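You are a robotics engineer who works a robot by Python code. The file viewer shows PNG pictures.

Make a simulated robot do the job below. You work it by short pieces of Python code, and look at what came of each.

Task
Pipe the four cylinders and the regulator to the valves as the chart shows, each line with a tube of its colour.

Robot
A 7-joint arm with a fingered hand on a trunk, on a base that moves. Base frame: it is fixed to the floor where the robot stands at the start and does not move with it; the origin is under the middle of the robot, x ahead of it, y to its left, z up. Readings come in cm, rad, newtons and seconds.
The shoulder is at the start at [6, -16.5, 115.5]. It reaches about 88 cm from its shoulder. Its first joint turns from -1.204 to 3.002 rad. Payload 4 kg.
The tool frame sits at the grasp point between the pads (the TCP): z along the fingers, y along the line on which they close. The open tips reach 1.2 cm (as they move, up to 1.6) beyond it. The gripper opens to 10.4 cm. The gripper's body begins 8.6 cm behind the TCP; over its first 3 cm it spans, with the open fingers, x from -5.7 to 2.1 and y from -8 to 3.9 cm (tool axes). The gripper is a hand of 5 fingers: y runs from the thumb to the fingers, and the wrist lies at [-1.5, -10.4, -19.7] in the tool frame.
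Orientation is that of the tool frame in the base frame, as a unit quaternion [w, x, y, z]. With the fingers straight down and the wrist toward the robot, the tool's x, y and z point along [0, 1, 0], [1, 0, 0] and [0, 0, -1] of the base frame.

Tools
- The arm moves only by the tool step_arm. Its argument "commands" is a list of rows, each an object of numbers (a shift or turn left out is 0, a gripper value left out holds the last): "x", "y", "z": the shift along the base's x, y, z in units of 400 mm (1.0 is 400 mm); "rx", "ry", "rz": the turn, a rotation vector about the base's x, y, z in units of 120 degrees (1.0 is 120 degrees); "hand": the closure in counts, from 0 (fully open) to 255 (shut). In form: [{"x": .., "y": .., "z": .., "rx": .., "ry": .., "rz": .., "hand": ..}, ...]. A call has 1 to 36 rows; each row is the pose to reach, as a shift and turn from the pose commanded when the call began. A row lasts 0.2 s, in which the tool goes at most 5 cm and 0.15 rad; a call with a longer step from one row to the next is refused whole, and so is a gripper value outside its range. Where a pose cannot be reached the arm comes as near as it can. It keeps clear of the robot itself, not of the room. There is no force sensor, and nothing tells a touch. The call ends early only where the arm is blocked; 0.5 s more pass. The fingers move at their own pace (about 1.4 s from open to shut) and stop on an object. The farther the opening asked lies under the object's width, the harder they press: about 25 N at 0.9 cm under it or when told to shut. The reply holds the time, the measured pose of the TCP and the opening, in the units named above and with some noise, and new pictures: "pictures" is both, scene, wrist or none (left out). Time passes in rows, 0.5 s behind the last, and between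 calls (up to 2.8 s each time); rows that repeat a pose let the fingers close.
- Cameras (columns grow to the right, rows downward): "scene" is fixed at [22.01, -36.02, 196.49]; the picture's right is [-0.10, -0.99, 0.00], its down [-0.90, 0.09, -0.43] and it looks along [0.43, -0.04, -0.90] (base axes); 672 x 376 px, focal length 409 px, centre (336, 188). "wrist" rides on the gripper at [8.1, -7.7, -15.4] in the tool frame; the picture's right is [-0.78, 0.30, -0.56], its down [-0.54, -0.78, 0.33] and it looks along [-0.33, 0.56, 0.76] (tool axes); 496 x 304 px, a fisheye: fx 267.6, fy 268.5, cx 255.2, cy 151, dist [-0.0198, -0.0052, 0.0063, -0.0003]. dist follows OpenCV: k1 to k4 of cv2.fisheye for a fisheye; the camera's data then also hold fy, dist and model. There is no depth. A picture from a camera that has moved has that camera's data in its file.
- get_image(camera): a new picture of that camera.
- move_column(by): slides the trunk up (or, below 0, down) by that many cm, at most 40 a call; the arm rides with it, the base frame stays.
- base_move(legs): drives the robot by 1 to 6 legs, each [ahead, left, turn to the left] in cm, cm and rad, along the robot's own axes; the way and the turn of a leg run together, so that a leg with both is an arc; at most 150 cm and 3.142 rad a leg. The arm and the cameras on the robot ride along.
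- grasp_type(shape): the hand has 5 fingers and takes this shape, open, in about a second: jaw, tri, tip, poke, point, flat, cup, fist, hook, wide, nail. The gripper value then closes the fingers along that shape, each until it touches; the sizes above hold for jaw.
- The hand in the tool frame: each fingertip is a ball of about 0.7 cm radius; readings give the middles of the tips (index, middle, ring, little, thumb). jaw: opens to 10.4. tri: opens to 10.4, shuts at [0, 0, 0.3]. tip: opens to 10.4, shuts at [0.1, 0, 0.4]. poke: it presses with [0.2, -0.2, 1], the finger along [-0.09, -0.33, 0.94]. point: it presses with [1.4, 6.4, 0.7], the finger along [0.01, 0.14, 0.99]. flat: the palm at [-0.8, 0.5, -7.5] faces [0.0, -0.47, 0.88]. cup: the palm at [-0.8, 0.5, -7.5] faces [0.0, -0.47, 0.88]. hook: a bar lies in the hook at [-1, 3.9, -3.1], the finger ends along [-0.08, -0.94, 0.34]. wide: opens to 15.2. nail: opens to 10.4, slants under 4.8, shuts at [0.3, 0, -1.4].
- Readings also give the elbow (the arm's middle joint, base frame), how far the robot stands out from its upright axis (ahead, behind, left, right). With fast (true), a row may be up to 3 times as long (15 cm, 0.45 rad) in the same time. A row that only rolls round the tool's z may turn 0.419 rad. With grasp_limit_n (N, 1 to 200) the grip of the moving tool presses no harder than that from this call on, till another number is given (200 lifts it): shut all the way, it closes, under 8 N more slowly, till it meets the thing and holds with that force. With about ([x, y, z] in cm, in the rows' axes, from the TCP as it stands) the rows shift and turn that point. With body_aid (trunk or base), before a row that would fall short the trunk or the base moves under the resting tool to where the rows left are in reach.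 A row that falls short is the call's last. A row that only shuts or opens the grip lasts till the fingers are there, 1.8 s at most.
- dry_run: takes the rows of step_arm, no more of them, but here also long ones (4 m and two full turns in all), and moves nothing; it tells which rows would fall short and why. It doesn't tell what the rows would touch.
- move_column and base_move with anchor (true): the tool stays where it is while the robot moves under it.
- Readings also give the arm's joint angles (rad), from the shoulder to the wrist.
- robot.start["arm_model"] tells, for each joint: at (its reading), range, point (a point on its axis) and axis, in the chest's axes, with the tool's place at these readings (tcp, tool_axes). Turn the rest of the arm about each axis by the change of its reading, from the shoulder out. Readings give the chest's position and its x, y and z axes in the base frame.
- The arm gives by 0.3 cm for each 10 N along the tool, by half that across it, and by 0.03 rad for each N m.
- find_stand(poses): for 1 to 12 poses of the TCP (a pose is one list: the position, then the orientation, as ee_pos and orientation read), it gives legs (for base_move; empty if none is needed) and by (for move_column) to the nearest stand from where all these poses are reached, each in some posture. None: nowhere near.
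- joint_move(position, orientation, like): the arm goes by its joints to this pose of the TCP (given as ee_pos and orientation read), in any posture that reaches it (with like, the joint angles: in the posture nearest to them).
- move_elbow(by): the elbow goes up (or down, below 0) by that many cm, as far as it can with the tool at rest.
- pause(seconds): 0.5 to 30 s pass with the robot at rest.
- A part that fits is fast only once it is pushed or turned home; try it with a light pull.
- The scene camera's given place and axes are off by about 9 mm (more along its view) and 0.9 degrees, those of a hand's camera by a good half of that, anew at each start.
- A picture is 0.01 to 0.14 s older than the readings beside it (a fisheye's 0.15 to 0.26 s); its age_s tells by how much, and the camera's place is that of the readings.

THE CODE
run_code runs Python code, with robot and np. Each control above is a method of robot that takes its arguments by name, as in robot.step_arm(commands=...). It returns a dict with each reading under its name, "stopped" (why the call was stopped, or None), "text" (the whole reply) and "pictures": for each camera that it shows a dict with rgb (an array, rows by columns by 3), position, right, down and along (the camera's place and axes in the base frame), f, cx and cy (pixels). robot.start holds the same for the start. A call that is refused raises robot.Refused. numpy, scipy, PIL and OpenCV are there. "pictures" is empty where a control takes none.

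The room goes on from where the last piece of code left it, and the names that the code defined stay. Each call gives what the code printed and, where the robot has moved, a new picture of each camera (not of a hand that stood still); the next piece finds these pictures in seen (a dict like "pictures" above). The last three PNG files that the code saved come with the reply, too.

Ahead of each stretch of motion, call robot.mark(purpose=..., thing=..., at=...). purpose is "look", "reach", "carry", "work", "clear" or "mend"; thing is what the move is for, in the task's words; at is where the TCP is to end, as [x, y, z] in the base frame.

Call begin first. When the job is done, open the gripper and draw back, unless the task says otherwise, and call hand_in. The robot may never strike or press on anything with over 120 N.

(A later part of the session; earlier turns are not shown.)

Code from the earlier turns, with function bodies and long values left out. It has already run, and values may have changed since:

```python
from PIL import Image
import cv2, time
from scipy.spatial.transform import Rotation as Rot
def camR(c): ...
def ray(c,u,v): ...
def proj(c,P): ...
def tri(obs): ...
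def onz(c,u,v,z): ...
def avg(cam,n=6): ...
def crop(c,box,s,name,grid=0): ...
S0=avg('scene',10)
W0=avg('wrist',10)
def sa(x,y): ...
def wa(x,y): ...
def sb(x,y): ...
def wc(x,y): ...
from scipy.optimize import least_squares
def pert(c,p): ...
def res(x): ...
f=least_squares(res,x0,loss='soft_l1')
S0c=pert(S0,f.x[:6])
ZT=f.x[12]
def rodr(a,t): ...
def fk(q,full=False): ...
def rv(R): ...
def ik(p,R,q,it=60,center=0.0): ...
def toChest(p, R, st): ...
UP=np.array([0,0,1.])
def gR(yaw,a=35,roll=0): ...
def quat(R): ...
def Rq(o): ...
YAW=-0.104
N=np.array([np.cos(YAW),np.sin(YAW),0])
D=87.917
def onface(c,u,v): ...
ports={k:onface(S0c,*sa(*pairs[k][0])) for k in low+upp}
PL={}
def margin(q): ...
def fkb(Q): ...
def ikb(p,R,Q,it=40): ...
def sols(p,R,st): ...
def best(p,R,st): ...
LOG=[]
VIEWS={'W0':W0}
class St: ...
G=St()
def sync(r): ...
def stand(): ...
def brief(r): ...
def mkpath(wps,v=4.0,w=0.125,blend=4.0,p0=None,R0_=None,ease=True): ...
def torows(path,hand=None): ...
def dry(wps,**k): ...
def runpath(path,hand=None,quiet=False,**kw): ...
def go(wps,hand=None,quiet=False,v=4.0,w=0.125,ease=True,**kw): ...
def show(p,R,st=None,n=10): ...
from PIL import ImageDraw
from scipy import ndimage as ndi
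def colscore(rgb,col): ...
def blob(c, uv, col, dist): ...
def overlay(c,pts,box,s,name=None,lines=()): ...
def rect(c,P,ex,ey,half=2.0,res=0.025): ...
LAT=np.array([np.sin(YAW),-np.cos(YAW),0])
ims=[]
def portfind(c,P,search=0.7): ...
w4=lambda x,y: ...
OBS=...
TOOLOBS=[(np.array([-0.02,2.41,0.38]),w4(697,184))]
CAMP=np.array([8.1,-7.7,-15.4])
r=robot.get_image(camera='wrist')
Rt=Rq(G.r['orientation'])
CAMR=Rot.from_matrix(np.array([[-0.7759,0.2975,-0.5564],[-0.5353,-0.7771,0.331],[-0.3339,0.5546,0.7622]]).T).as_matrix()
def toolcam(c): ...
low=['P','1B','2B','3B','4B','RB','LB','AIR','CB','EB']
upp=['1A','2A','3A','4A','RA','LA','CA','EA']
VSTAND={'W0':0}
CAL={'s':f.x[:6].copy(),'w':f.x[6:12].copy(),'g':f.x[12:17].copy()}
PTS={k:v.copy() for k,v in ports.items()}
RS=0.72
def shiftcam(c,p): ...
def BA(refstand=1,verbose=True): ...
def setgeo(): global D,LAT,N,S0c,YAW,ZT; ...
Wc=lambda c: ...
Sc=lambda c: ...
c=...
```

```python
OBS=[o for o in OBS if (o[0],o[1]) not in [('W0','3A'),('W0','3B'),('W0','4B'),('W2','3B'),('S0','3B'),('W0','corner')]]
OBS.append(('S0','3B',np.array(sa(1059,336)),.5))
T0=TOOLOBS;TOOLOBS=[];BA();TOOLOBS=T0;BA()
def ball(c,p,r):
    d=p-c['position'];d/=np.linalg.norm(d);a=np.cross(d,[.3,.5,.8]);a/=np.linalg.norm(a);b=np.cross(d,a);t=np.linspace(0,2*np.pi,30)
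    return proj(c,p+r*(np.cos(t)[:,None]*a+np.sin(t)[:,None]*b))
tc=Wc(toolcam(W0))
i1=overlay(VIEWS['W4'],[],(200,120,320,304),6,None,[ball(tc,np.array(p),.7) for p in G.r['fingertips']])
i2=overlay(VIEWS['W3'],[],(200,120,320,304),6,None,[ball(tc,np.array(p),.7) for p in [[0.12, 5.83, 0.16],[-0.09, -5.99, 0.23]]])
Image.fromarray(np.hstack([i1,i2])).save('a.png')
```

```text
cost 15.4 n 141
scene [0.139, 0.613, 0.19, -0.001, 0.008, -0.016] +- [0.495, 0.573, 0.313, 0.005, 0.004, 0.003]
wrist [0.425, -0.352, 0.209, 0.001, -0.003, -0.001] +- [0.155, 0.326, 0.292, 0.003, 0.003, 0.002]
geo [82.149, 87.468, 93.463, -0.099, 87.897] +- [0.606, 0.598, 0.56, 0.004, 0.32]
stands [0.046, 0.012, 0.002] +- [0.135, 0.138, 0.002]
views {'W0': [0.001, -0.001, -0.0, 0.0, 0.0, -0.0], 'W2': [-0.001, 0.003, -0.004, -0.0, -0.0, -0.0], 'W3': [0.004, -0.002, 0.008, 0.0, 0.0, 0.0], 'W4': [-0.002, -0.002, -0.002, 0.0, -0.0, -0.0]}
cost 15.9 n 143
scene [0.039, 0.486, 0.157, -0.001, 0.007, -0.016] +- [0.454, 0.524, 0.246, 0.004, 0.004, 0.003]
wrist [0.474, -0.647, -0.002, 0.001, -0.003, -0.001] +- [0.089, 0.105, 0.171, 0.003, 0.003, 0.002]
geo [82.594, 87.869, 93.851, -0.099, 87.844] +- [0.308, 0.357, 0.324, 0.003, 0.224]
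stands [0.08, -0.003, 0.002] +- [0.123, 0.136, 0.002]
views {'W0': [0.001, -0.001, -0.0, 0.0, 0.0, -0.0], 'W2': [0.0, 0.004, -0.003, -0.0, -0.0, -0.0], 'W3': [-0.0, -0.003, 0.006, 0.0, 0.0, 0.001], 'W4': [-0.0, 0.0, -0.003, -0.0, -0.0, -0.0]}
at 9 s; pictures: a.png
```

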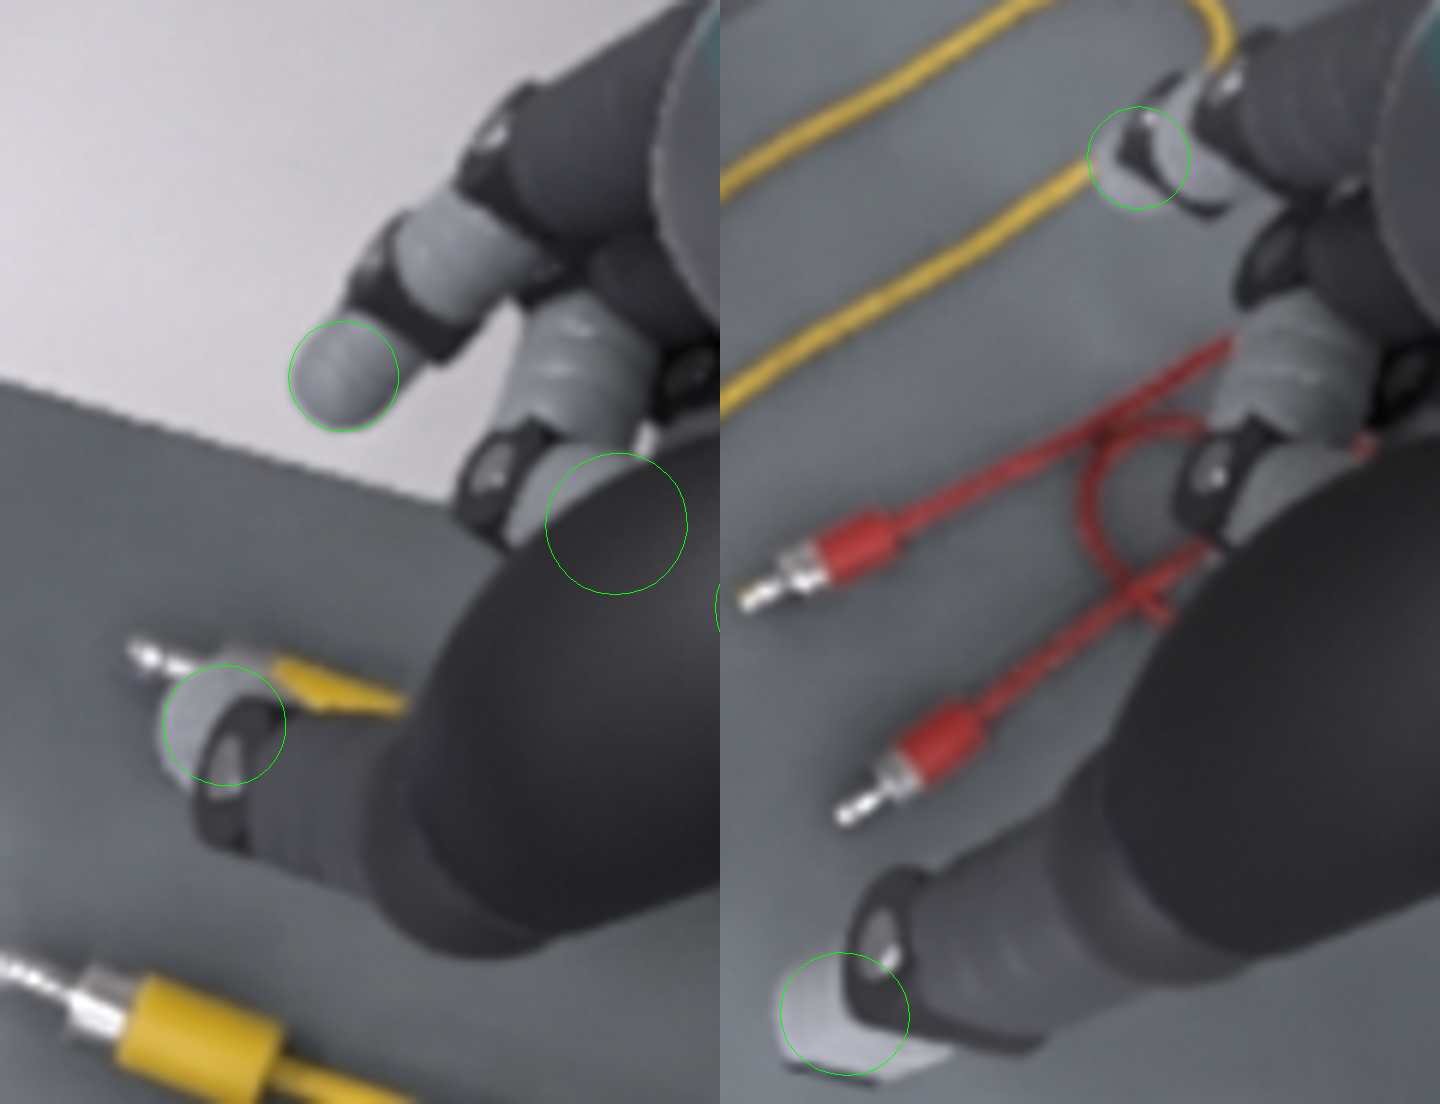

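```python
PG=[(-1.0,1.0,0.7),(1.0,1.85,0.5),(1.85,3.2,0.22)]
def cyl(c,P,d,s0,s1,r):
    a=np.cross(d,[.1,.2,.97]);a/=np.linalg.norm(a);b=np.cross(d,a);t=np.linspace(0,2*np.pi,40)
    ring=r*(np.cos(t)[:,None]*a+np.sin(t)[:,None]*b)
    uv=proj(c,np.r_[P+s0*d+ring,P+s1*d+ring]).astype(np.float32);h=cv2.convexHull(uv)[:,0];return np.r_[h,h[:1]]
def pluglines(c,P,d): return [cyl(c,P,d,*g) for g in PG]
def dirv(yaw,pitch=0): return np.array([np.cos(yaw)*np.cos(pitch),np.sin(yaw)*np.cos(pitch),np.sin(pitch)])
dY=PTS['Y1t']-PTS['Y1'];yy=np.arctan2(dY[1],dY[0]);print(np.degrees(yy),PTS['Y1'])
MID=np.array([0,0,0.3])
Rg=gR(yy);pg=np.r_[PTS['Y1'][:2],ZT+0.8]-Rg@MID
go([(pg+[0,0,1.6],Rg)],v=2.5)
VIEWS['W5']=c=avg('wrist',4);c=Wc(c)
d2=PTS['Y2t']-PTS['Y2'];d2/=np.linalg.norm(d2)
i1=overlay(c,[],(170,160,320,304),6,None,pluglines(c,PTS['Y1'],dirv(yy))+pluglines(c,PTS['Y2'],d2))
Image.fromarray(np.hstack([i1,crop(c,(170,160,320,304),6,None)])).save('a.png')
```

```text
172.83343454118764 [52.66  5.58 83.32]
t 10.4 pos [52.74, 5.59, 85.21] gap 3.25 stopped None q [0.901, 0.485, -1.054, 1.581, 1.784, -1.393, -0.36] base [11.66, 1.06, -0.003] chestz 115.54
  err [-0.09  0.04 -0.03] 0.006
at 10 s; pictures: scene, wrist, a.png
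```

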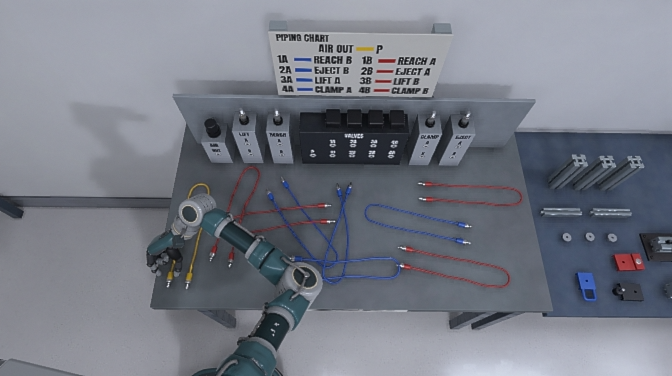

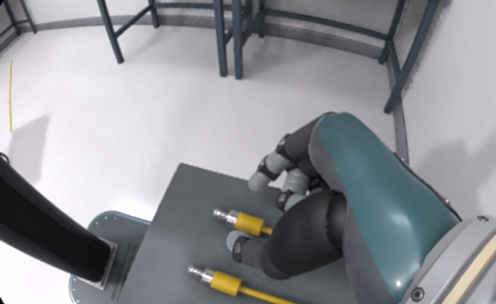

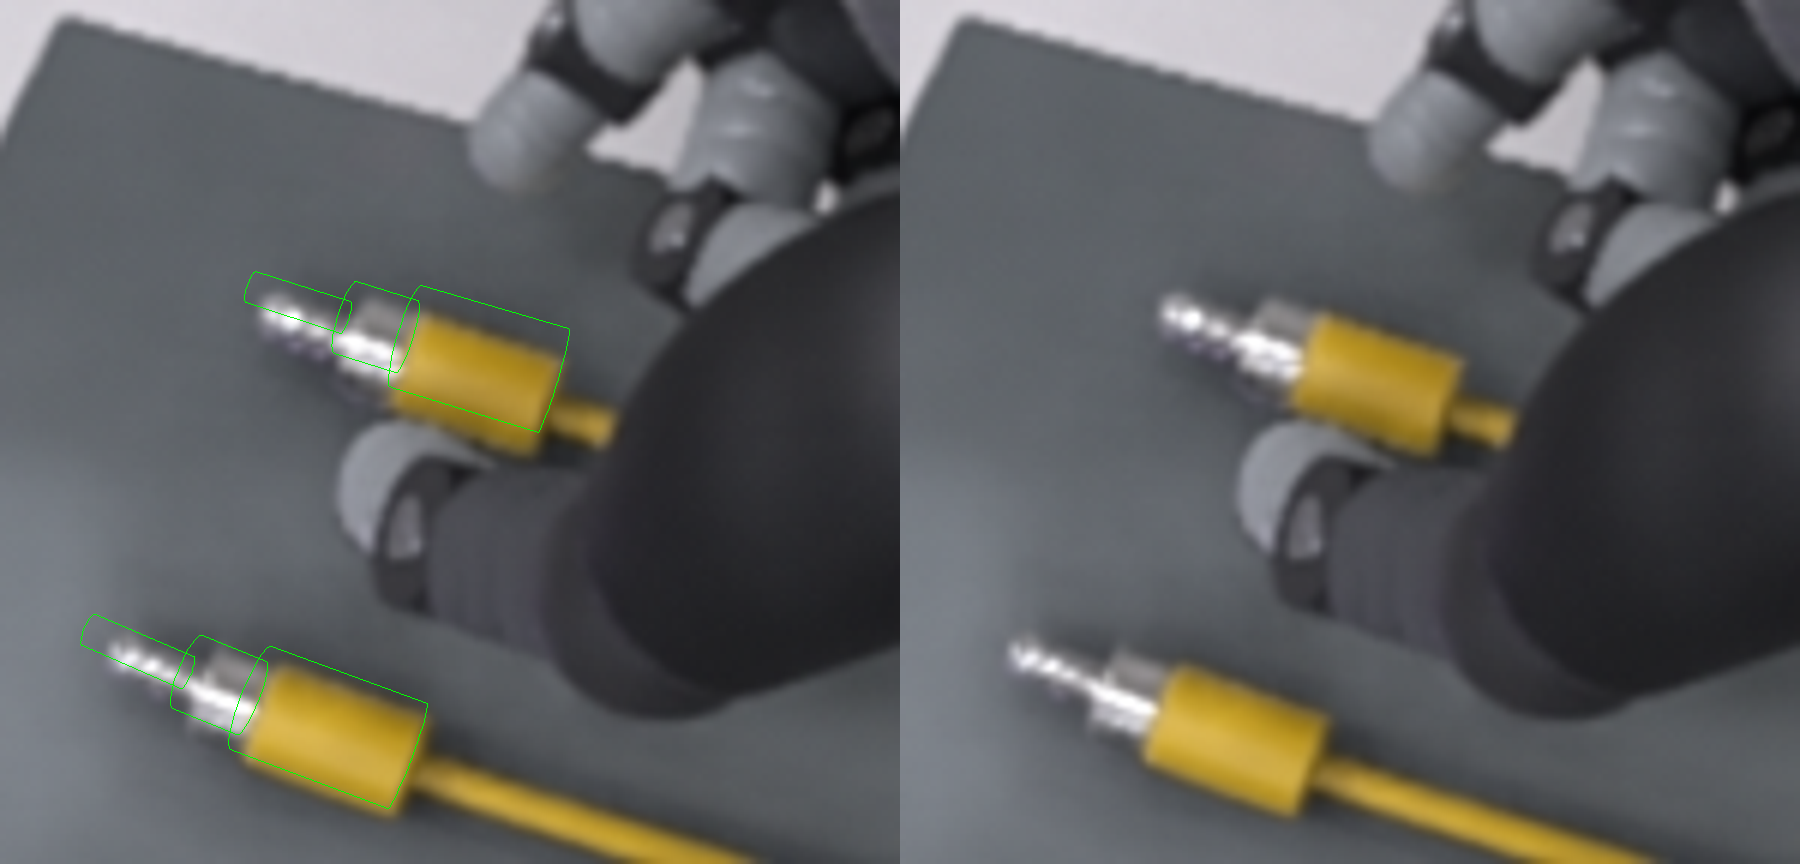

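```python
w5=lambda x,y:np.array([170+x/6-.5,160+y/6-.5])
c=Wc(VIEWS['W5'])
for k,uv in [('Y1',w5(477,386)),('Y2',w5(337,740))]:
    b=blob(c,uv,'Y',20);print(b,uv);OBS.append(('W5',k,b,.25))
OBS+=[('W5','Y1t',w5(262,310),.6),('W5','Y2t',w5(108,650),.6),('W5','corner',w5(62,14),.5)]
BA()
for v,n,uv,sg in OBS:
    c=Sc(VIEWS[v]) if v[0]=='S' else Wc(VIEWS[v]);e=proj(c,PTS[n])-uv
    if np.abs(e).max()>0.8 or v in('W4','W5'):print(v,n,e)
print(proj(Wc(toolcam(W0)),TOOLOBS[0][0])-TOOLOBS[0][1])
for k in ['Y1','Y1t','Y2','Y2t','corner','P','AIR']:print(k,PTS[k])
for v in ['W4','W5']:print(VIEWS[v]['position'])
```

```text
[249.21 223.56] [249.   223.83]
[225.76 283.27] [225.67 282.83]
cost 28.9 n 153
scene [0.1, 0.352, 0.03, -0.002, 0.007, -0.018] +- [0.463, 0.501, 0.249, 0.004, 0.004, 0.003]
wrist [0.51, -0.613, 0.14, 0.001, -0.003, -0.002] +- [0.094, 0.115, 0.182, 0.003, 0.003, 0.002]
geo [82.173, 87.572, 93.586, -0.097, 87.997] +- [0.321, 0.373, 0.341, 0.003, 0.224]
stands [0.007, -0.026, 0.002] +- [0.124, 0.139, 0.002]
views {'W2': [0.002, 0.005, -0.005, -0.0, -0.0, -0.001], 'W3': [-0.002, 0.008, 0.018, -0.001, -0.0, 0.001], 'W4': [0.024, 0.021, 0.0, -0.002, 0.001, -0.001], 'W5': [-0.016, -0.054, -0.01, 0.005, -0.001, 0.0]}
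W4 Y2 [0.94 0.71]
W4 corner [0.54 1.22]
S0 corner [-0.19 -1.72]
W4 Y1t [0.94 1.03]
W4 Y2t [1.21 0.44]
W5 Y1 [-0.45 -2.12]
W5 Y2 [-0.61 -1.88]
W5 Y1t [-0.73 -2.48]
W5 Y2t [-1.03 -2.  ]
W5 corner [-1.43 -2.76]
[-0.37 -0.51]
Y1 [52.65  5.54 82.93]
Y1t [49.56  6.05 82.87]
Y2 [51.89  0.51 82.89]
Y2t [48.78  0.98 82.88]
corner [44.82 10.52 82.16]
P [ 84.89 -36.16  87.57]
AIR [87.69 -7.42 87.57]
[ 53.38  -1.69 105.44]
[ 53.97  -2.36 102.48]
at 10 s; pictures: none, as the robot has not moved
```

```python
for i in range(4):
    r=robot.get_image(camera='wrist');c=r['pictures']['wrist']
    print(c['position'],c['along'].tolist(),c['age_s'],blob(c,w5(477,386),'Y',20),blob(c,w5(337,740),'Y',20),r['taken'])
c=VIEWS['W5'];print(c['position'],c['along'].tolist())
c=seen['wrist'];print(c['position'],c['along'].tolist(),blob(c,w5(477,386),'Y',20))
for r in LOG: print(r['ee_pos'],r['orientation'],r['chest position'],r['chest axes'])
def chestpose(r):
    Rc=np.array(r['chest axes']).T;p,R=fk(np.array(r['joint angles']));return np.array(r['chest position'])+Rc@p,Rc@R
for r in LOG:
    p,R=chestpose(r);print(p-r['ee_pos'],rv(R@Rq(r['orientation']).T).round(4).tolist())
for v,r in zip(['W4','W5'],LOG): print(rv(camR(VIEWS[v])@CAMR.T@Rq(r['orientation']).T).round(4).tolist())
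```

```text
[ 53.97  -2.36 102.48] [-0.0971, 0.5737, -0.8133] 0.201 [249.23 223.57] [225.75 283.27] 
[ 53.97  -2.36 102.48] [-0.0971, 0.5737, -0.8133] 0.201 [249.2  223.56] [225.77 283.27] 
[ 53.97  -2.36 102.48] [-0.0971, 0.5737, -0.8133] 0.201 [249.23 223.56] [225.74 283.27] 
[ 53.97  -2.36 102.48] [-0.0971, 0.5737, -0.8133] 0.201 [249.2  223.56] [225.75 283.27] 
[ 53.97  -2.36 102.48] [-0.0971, 0.5737, -0.8133]
[ 53.97  -2.36 102.48] [-0.0971, 0.5737, -0.8133] [249.21 223.56]
[52.1, 6.18, 88.2] [-0.301, 0.054, 0.952, 0.018] [12.14, 0.69, 115.54] [[1.0, -0.0021, -0.0027], [0.0021, 1.0, 0.0018], [0.0027, -0.0018, 1.0]]
[52.74, 5.59, 85.21] [-0.301, 0.057, 0.952, 0.02] [12.15, 0.68, 115.54] [[1.0, -0.0021, -0.0027], [0.0021, 1.0, 0.0019], [0.0027, -0.0019, 1.0]]
[ 0.03  0.45 -0.08] [-0.0044, -0.0014, 0.0015]
[ 0.09  0.33 -0.04] [-0.005, -0.0009, -0.0009]
[0.0, 0.0, -0.0]
[0.0, 0.0017, -0.0018]
at 10 s; pictures: none, as the robot has not moved
```

```python
r=robot.pause(seconds=0.5);print(r['text']);G.r=r
VIEWS['W5b']=c=avg('wrist',3)
print(c['position'],c['along'].tolist(),c['age_s'],blob(c,w5(477,386),'Y',20),blob(c,w5(337,740),'Y',20))
```

```text
t: 10.9
ee_pos: [52.76, 5.61, 85.25]
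orientation: [-0.301, 0.058, 0.952, 0.02]
finger_gap: 3.25
shape: tip
fingertips: [[-0.02, 2.41, 0.38], [-0.9, -0.27, -4.62], [-2.5, -0.62, -5.57], [-3.67, -0.77, -6.29], [-0.02, -2.44, 0.22]]
joint angles: [0.902, 0.485, -1.054, 1.581, 1.784, -1.393, -0.358]
elbow: [42.83, -29.94, 97.25]
trunk travel left (down, up): [-65.0, 26.0]
robot x, y, heading: [11.66, 1.06, -0.003]
stands out: [58.5, 24.0, 24.0, 38.9]
chest position: [12.14, 0.68, 115.54]
chest axes: [[1.0, -0.002, -0.0027], [0.002, 1.0, 0.0019], [0.0027, -0.0019, 1.0]]
[ 53.96  -2.34 102.53] [-0.0958, 0.5737, -0.8134] 0.209 [246.84 220.48] [222.85 280.97]
at 11 s; pictures: scene, wrist
```

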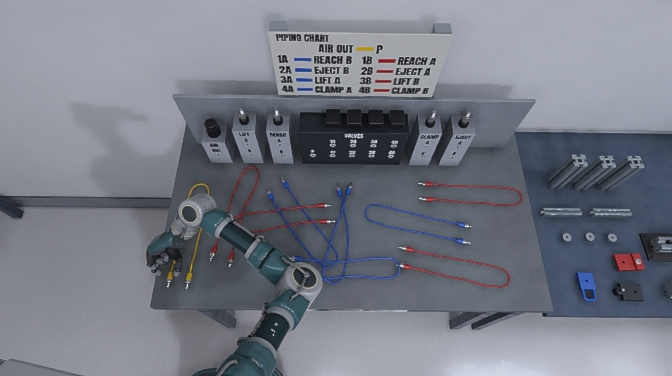

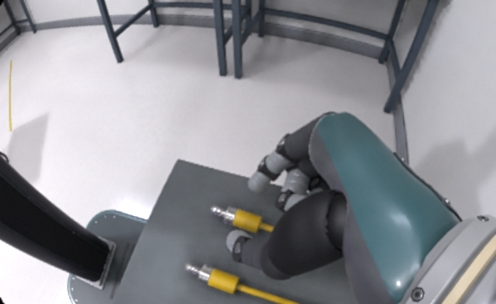

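```python
OBS=[o for o in OBS if o[0] not in('W4','W5')]
c=Wc(VIEWS['W5b'])
for k,uv in [('Y1',(246.8,220.5)),('Y2',(222.8,281))]: OBS.append(('W5b',k,blob(c,np.array(uv),'Y',20),.25))
BA()
for k in ['Y1','Y1t','Y2','Y2t','corner','P','AIR']:print(k,PTS[k])
c=Wc(VIEWS['W5b'])
d2=PTS['Y2t']-PTS['Y2'];d2/=np.linalg.norm(d2)
i1=overlay(c,[proj(c,PTS['corner'])],(170,150,320,304),6,None,pluglines(c,PTS['Y1'],dirv(yy))+pluglines(c,PTS['Y2'],d2))
Image.fromarray(np.hstack([i1,crop(c,(170,150,320,304),6,None)])).save('a.png')
```

```text
cost 14.5 n 139
scene [-0.06, 0.51, 0.123, -0.001, 0.008, -0.017] +- [0.46, 0.529, 0.245, 0.005, 0.004, 0.003]
wrist [0.476, -0.658, -0.113, 0.0, -0.002, -0.002] +- [0.088, 0.113, 0.168, 0.003, 0.003, 0.002]
geo [82.759, 88.022, 94.001, -0.098, 87.712] +- [0.307, 0.354, 0.323, 0.003, 0.215]
stands [0.112, -0.004, 0.002] +- [0.123, 0.135, 0.002]
views {'W0': [0.001, -0.001, 0.0, 0.0, 0.0, -0.0], 'W2': [0.0, 0.003, -0.001, -0.0, -0.0, -0.0], 'W3': [-0.001, 0.003, 0.002, -0.0, -0.0, 0.0], 'W5b': [0.005, -0.003, -0.002, 0.0, 0.0, -0.0]}
Y1 [52.55  5.4  83.5 ]
Y1t [49.44  5.92 83.48]
Y2 [51.78  0.37 83.47]
Y2t [48.6   0.91 83.48]
corner [44.56 10.26 82.76]
P [ 84.58 -36.09  88.02]
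AIR [87.4  -7.49 88.02]
at 11 s; pictures: a.png
```

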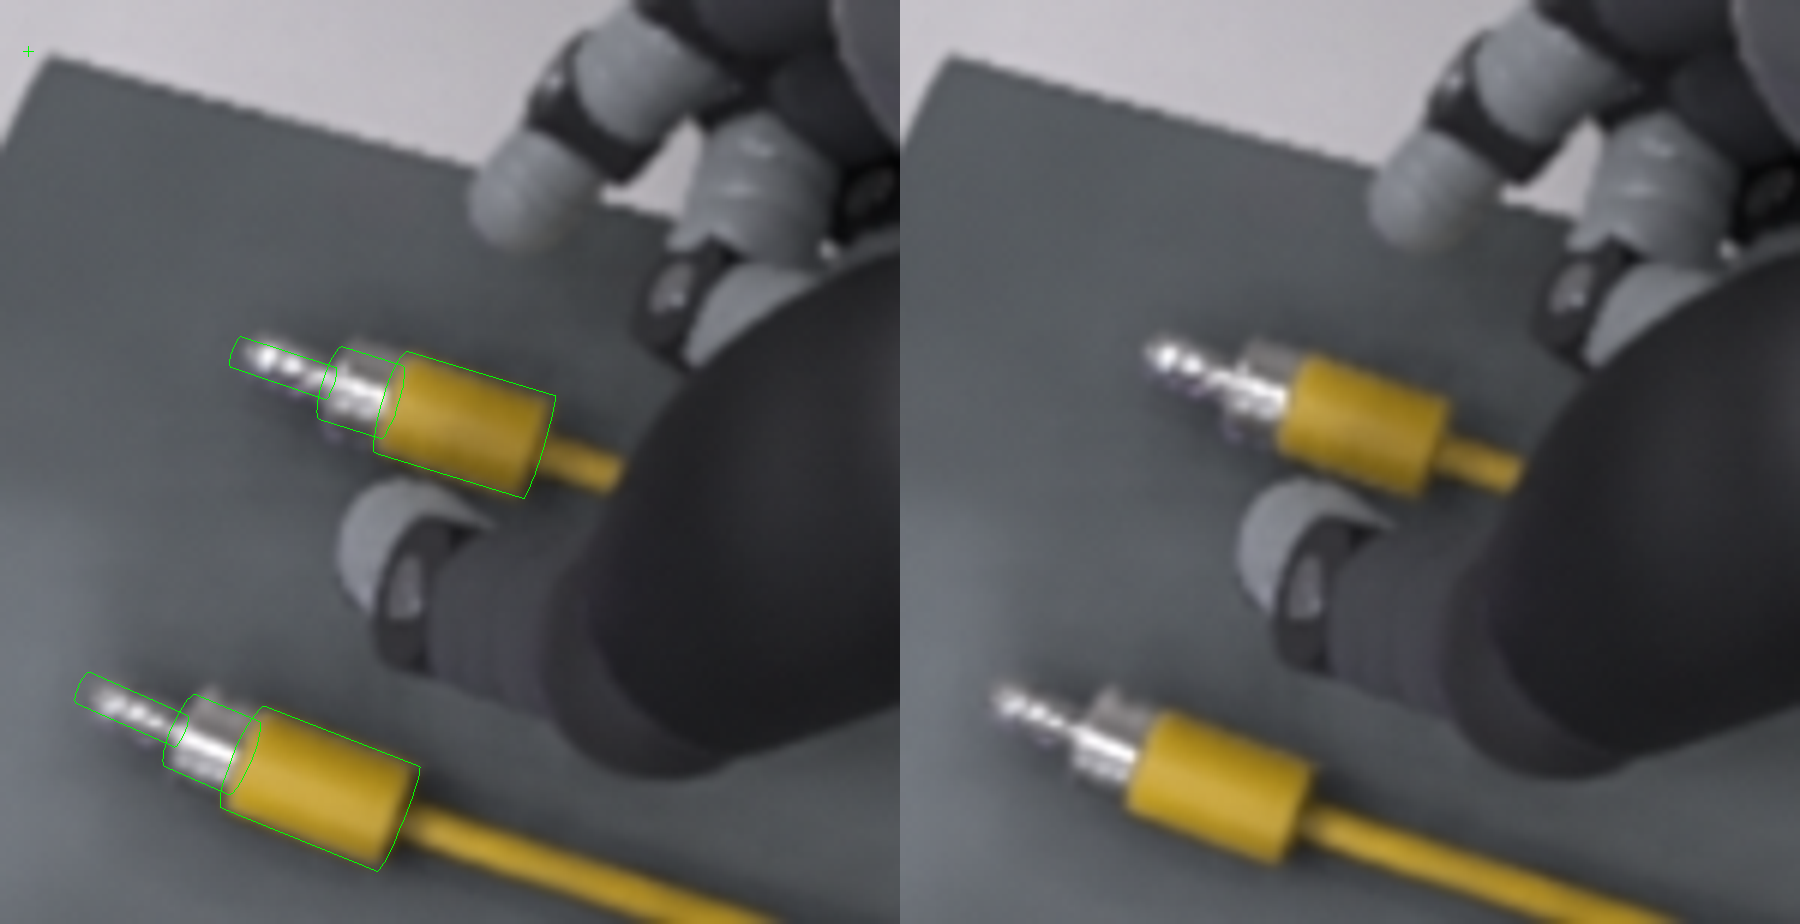

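```python
w5b=lambda x,y:np.array([170+x/6-.5,150+y/6-.5])
OBS.append(('W5b','corner',w5b(47,51),.5));BA()
PG=[(-0.93,0.93,0.66),(0.93,1.72,0.57),(1.72,3.0,0.25)];RS=0.66
print(PTS['Y1'])
def settle(n=2,scene=False):
    G.r=robot.pause(seconds=0.5);c=avg('wrist',n);c['tp']=np.array(G.r['ee_pos']);c['tR']=Rq(G.r['orientation']);return c
pg=np.r_[PTS['Y1'][:2],ZT+0.72]-Rg@MID
go([(pg,Rg)],v=1.0)
c=VIEWS['W6']=settle();print(G.r['ee_pos'],pg,G.r['fingertips']);c=Wc(c)
i1=overlay(c,[proj(c,PTS['corner'])],(170,140,320,304),6,None,pluglines(c,PTS['Y1'],dirv(yy))+pluglines(c,PTS['Y2'],d2))
Image.fromarray(np.hstack([i1,crop(c,(170,140,320,304),6,None)])).save('a.png')
```

```text
cost 17.8 n 141
scene [0.0, 0.461, 0.107, -0.001, 0.008, -0.017] +- [0.456, 0.522, 0.243, 0.004, 0.004, 0.003]
wrist [0.483, -0.65, -0.068, 0.0, -0.003, -0.002] +- [0.088, 0.114, 0.168, 0.003, 0.003, 0.002]
geo [82.64, 87.922, 93.907, -0.098, 87.747] +- [0.297, 0.355, 0.324, 0.003, 0.213]
stands [0.086, -0.017, 0.002] +- [0.122, 0.136, 0.002]
views {'W0': [0.001, -0.001, -0.0, 0.0, 0.0, -0.0], 'W2': [0.001, 0.004, -0.002, -0.0, -0.0, -0.0], 'W3': [-0.003, 0.003, 0.007, -0.0, -0.0, 0.001], 'W5b': [0.004, -0.004, -0.006, 0.0, -0.0, -0.0]}
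[52.54  5.44 83.39]
t 12.1 pos [52.69, 5.39, 83.64] gap 3.25 stopped None q [0.876, 0.487, -1.059, 1.566, 1.772, -1.382, -0.391] base [11.66, 1.06, -0.003] chestz 115.54
  err [-0.02 -0.03  0.03] 0.004
[52.7, 5.38, 83.65] [52.71  5.42 83.61] [[-0.02, 2.41, 0.38], [-0.9, -0.27, -4.62], [-2.5, -0.62, -5.57], [-3.67, -0.77, -6.29], [-0.02, -2.44, 0.22]]
at 13 s; pictures: scene, wrist, a.png
```

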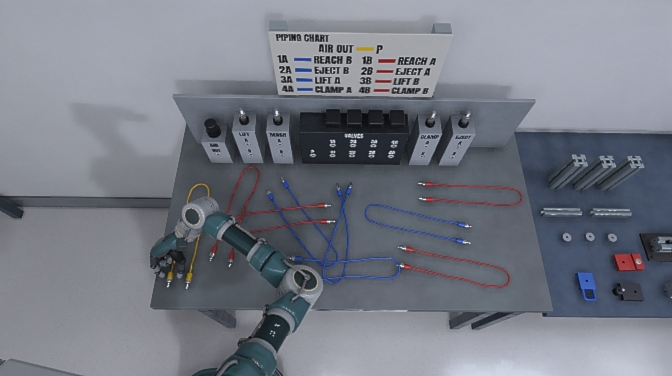

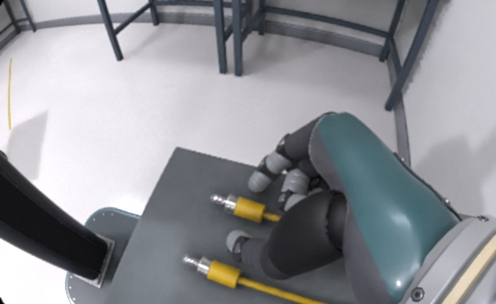

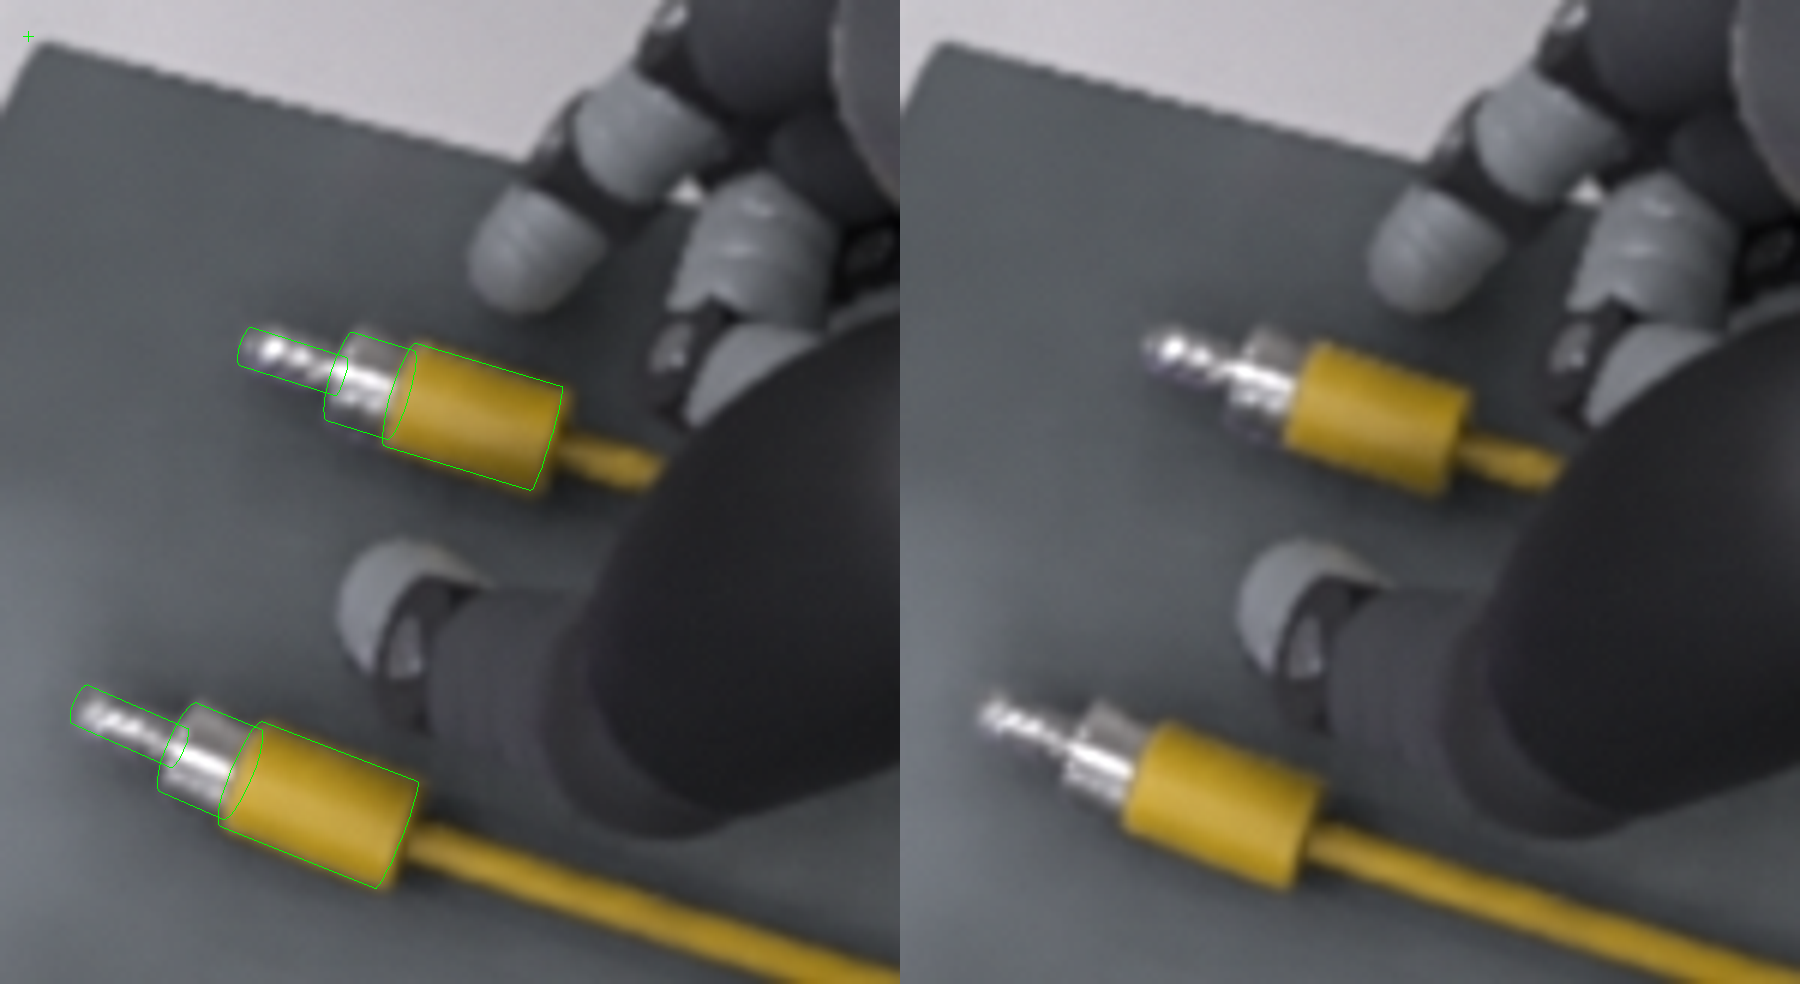

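```python
for i in range(3):
    go([(G.p+[0,0,-0.25],Rg)],v=1.0,ease=False);r=G.r;print(r['fingertips'][0],r['fingertips'][4],r['orientation'])
    if r['ee_pos'][2]-G.p[2]>0.12 or abs(r['fingertips'][0][2]-0.38)>0.05 or abs(r['fingertips'][4][2]-0.22)>0.05:break
c=VIEWS['W7']=settle();print(G.r['ee_pos'],G.p,G.r['fingertips']);c=Wc(c)
i1=overlay(c,[proj(c,PTS['corner'])],(170,140,320,304),6,None,pluglines(c,PTS['Y1'],dirv(yy))+pluglines(c,PTS['Y2'],d2))
Image.fromarray(np.hstack([i1,crop(c,(170,140,320,304),6,None)])).save('a.png')
```

```text
t 13.0 pos [52.64, 5.45, 83.4] gap 3.25 stopped None q [0.874, 0.483, -1.061, 1.56, 1.768, -1.379, -0.394] base [11.66, 1.06, -0.003] chestz 115.54
  err [-0.07  0.03  0.04] 0.002
[-0.02, 2.41, 0.38] [-0.02, -2.44, 0.22] [-0.301, 0.059, 0.952, 0.019]
t 13.5 pos [52.83, 5.56, 83.18] gap 3.27 stopped None q [0.871, 0.483, -1.061, 1.559, 1.766, -1.377, -0.396] base [11.66, 1.06, -0.003] chestz 115.55
  err [0.12 0.14 0.07] 0.003
[-0.02, 2.41, 0.38] [0.21, -2.57, 0.34] [-0.3, 0.059, 0.952, 0.02]
[52.84, 5.55, 83.17] [52.71  5.42 83.11] [[-0.02, 2.41, 0.38], [-0.9, -0.27, -4.62], [-2.5, -0.62, -5.57], [-3.67, -0.77, -6.29], [0.21, -2.57, 0.34]]
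at 14 s; pictures: scene, wrist, a.png
```

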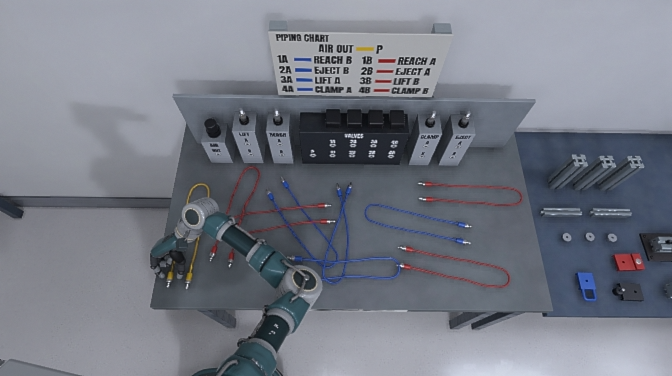

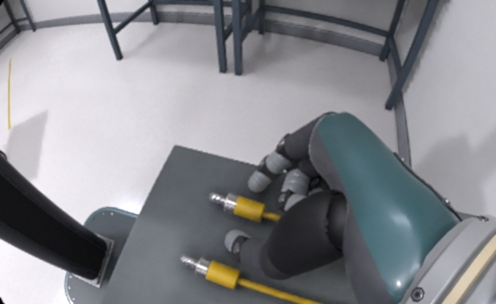

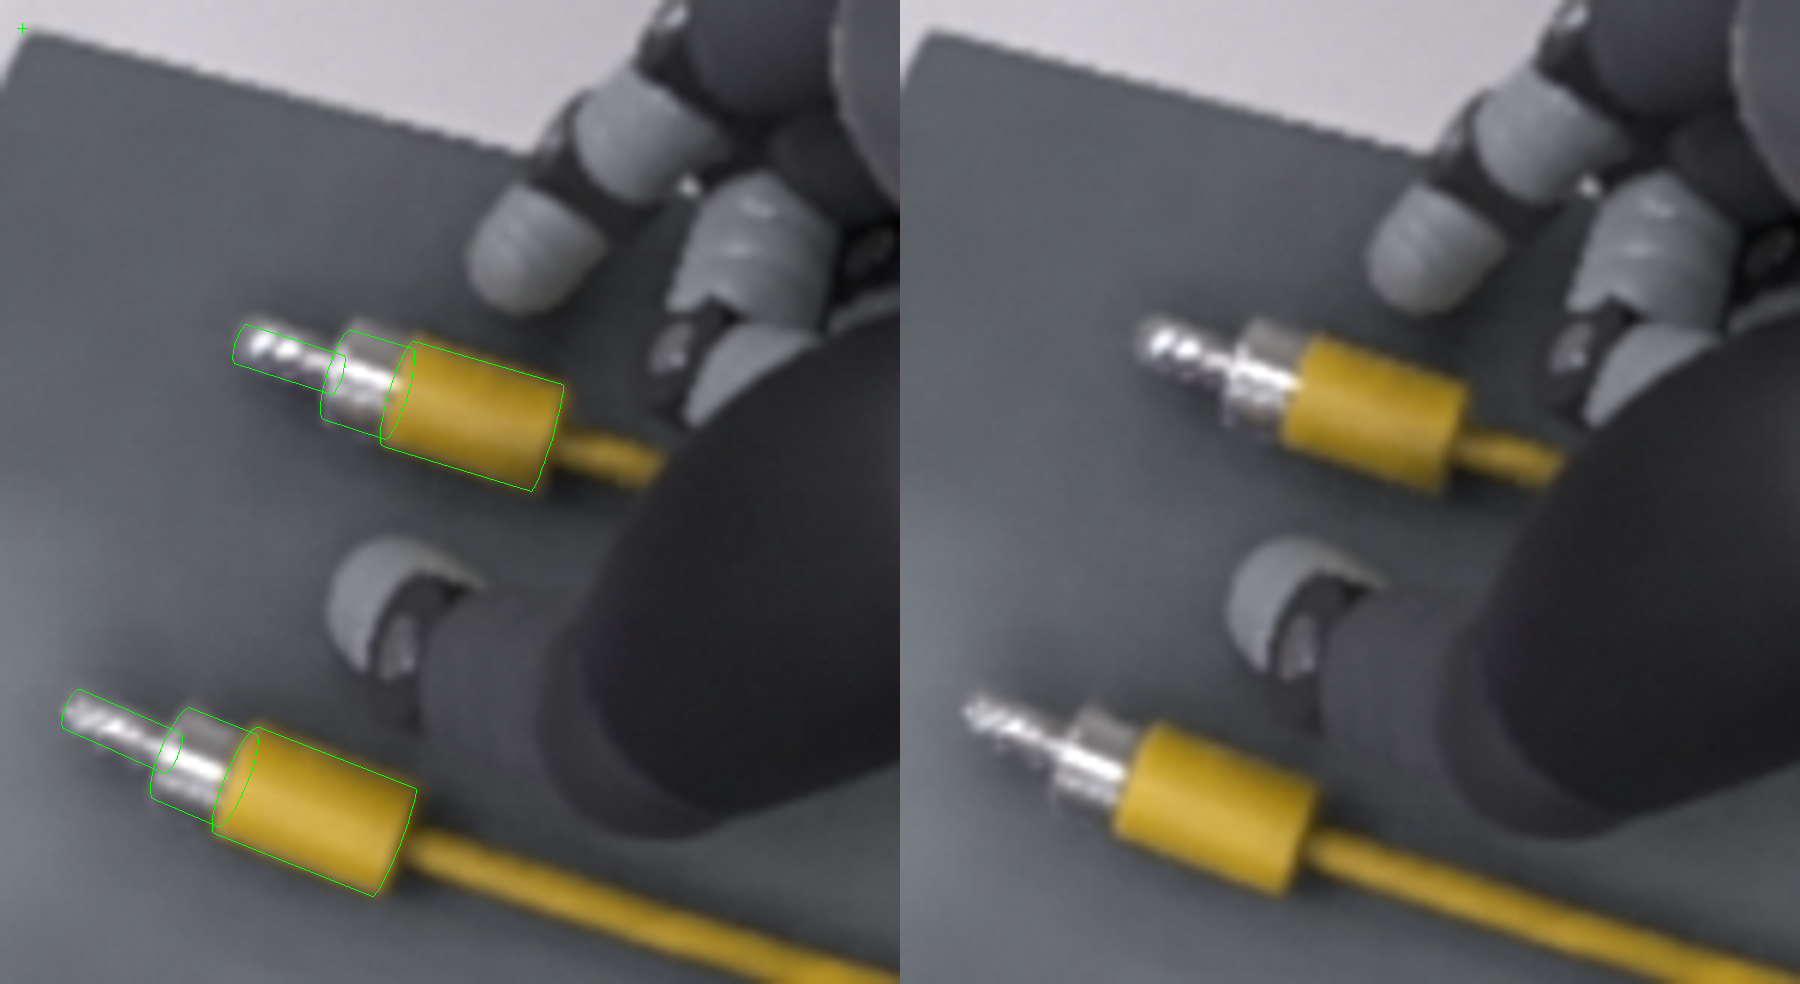

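```python
pg=G.p+[0,0,0.17]
runpath([(pg,Rg),(pg,Rg)],hand=[172,255]) if False else None
rows=torows([(pg,Rg),(pg,Rg)],[172,255]);r=robot.step_arm(commands=rows);G.p=pg;G.r=r;print(r['text'])
c=VIEWS['W8']=settle();print(G.r['ee_pos'],G.r['finger_gap'],G.r['fingertips']);c=Wc(c)
i1=overlay(c,[proj(c,PTS['corner'])],(170,140,320,304),6,None,pluglines(c,PTS['Y1'],dirv(yy))+pluglines(c,PTS['Y2'],d2))
Image.fromarray(np.hstack([i1,crop(c,(170,140,320,304),6,None)])).save('a.png')
```

```text
t: 15.9
ee_pos: [52.57, 5.45, 83.35]
orientation: [-0.301, 0.058, 0.952, 0.02]
finger_gap: 0.81
shape: tip
fingertips: [[0.12, 0.99, 0.35], [-0.79, -0.17, -5.21], [-2.47, -0.71, -5.87], [-3.58, -0.71, -6.62], [0.0, -1.11, 0.25]]
joint angles: [0.871, 0.485, -1.061, 1.56, 1.768, -1.379, -0.396]
elbow: [42.03, -29.96, 96.6]
joints allow a turn about the tool's z of: [3.84, -1.745]
trunk travel left (down, up): [-65.0, 26.0]
robot x, y, heading: [11.66, 1.06, -0.003]
stands out: [58.3, 24.0, 24.0, 38.9]
chest position: [12.12, 0.68, 115.55]
chest axes: [[1.0, -0.0021, -0.0025], [0.0021, 1.0, 0.0019], [0.0025, -0.0019, 1.0]]
[52.58, 5.46, 83.35] 0.72 [[0.12, 0.99, 0.35], [-0.93, -0.3, -5.63], [-2.49, -0.64, -6.27], [-3.59, -0.7, -6.96], [0.0, -1.11, 0.25]]
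at 16 s; pictures: scene, wrist, a.png
```

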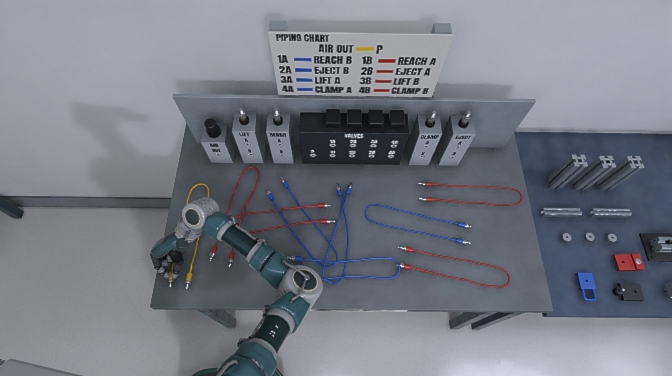

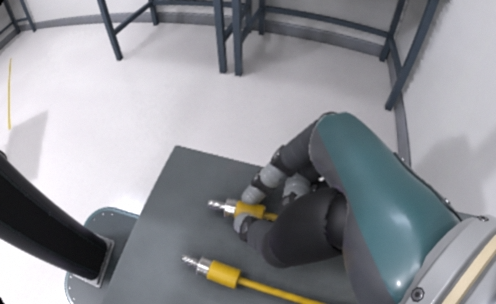

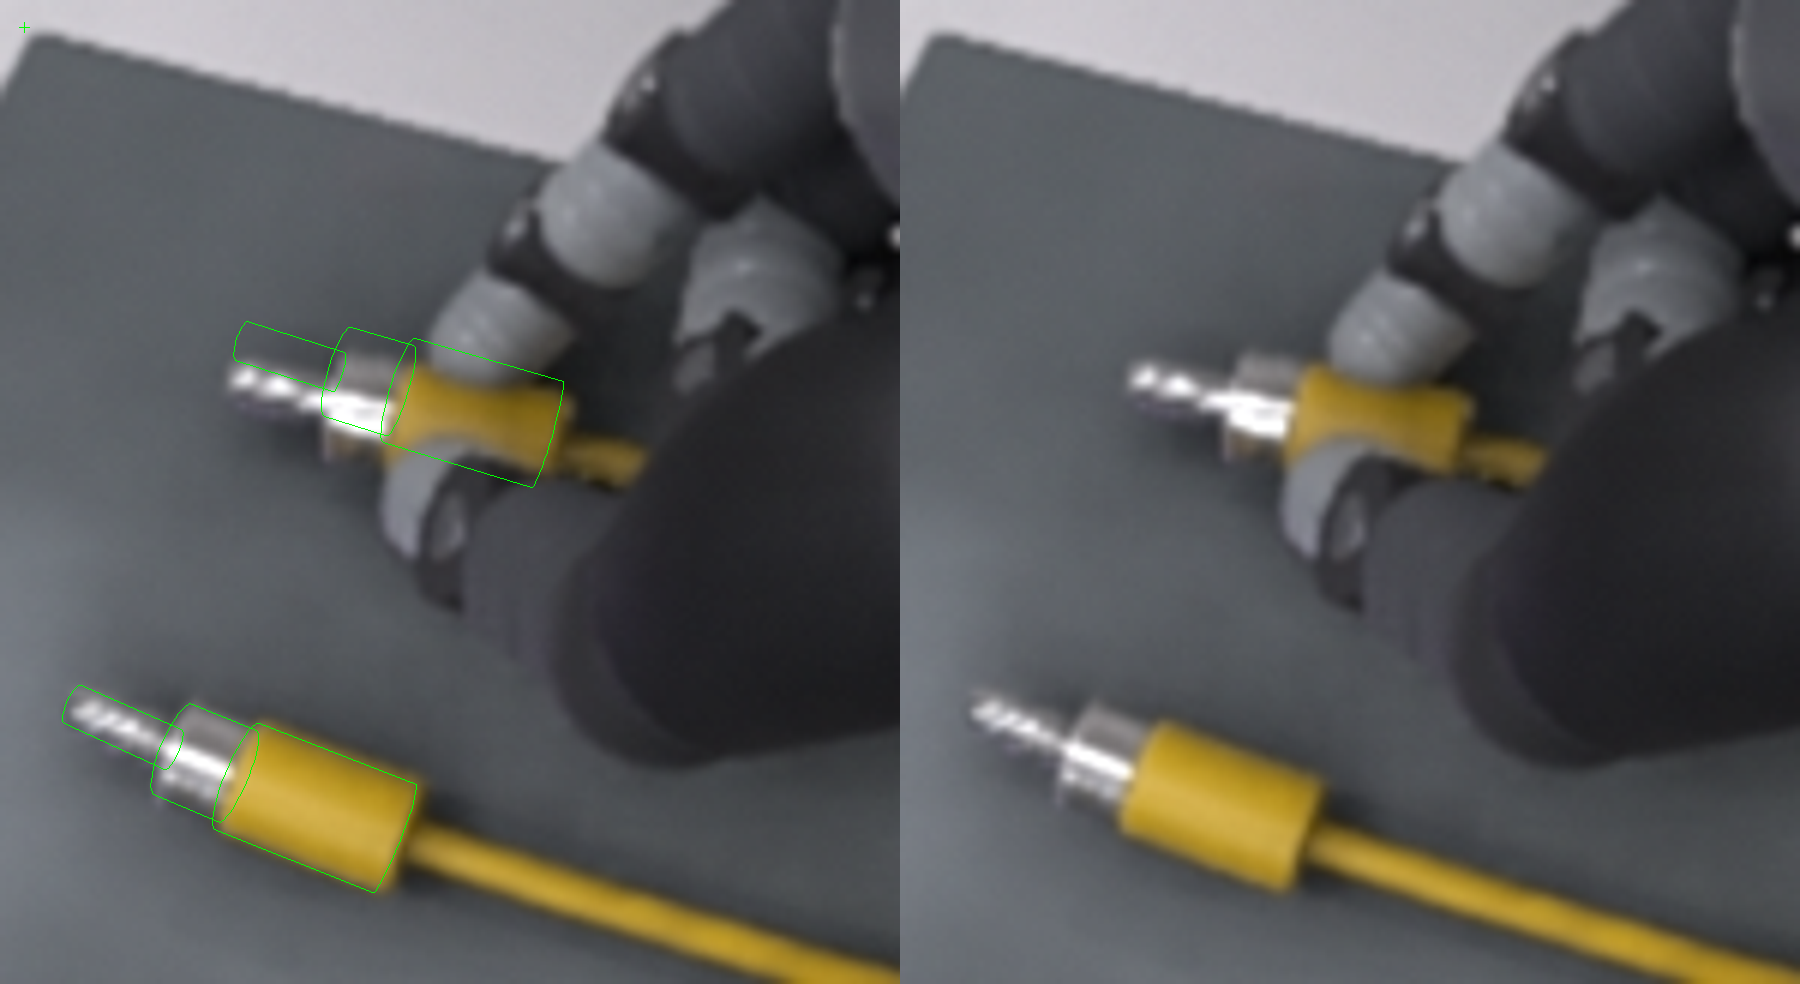

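```python
robot.mark(purpose="carry",thing="yellow tube, first end, to port P",at=(ports['P']-2*N).tolist())
go([(G.p+[0,0,4],Rg)],v=1.5)
c=VIEWS['W9']=settle();print(G.r['ee_pos'],G.r['finger_gap'],G.r['fingertips']);c=Wc(c)
Image.fromarray(np.hstack([crop(VIEWS['W8'],(190,160,300,260),8,None),crop(c,(190,160,300,260),8,None)])).save('a.png')
```

```text
t 17.8 pos [52.55, 5.44, 87.37] gap 0.72 stopped None q [0.92, 0.496, -1.03, 1.623, 1.796, -1.415, -0.311] base [11.66, 1.06, -0.003] chestz 115.54
  err [-0.16  0.02  0.09] 0.004
[52.57, 5.45, 87.36] 0.72 [[0.12, 0.99, 0.35], [-0.9, -0.16, -5.85], [-2.47, -0.59, -6.59], [-3.76, -0.59, -6.99], [0.0, -1.11, 0.25]]
at 18 s; pictures: scene, wrist, a.png
```

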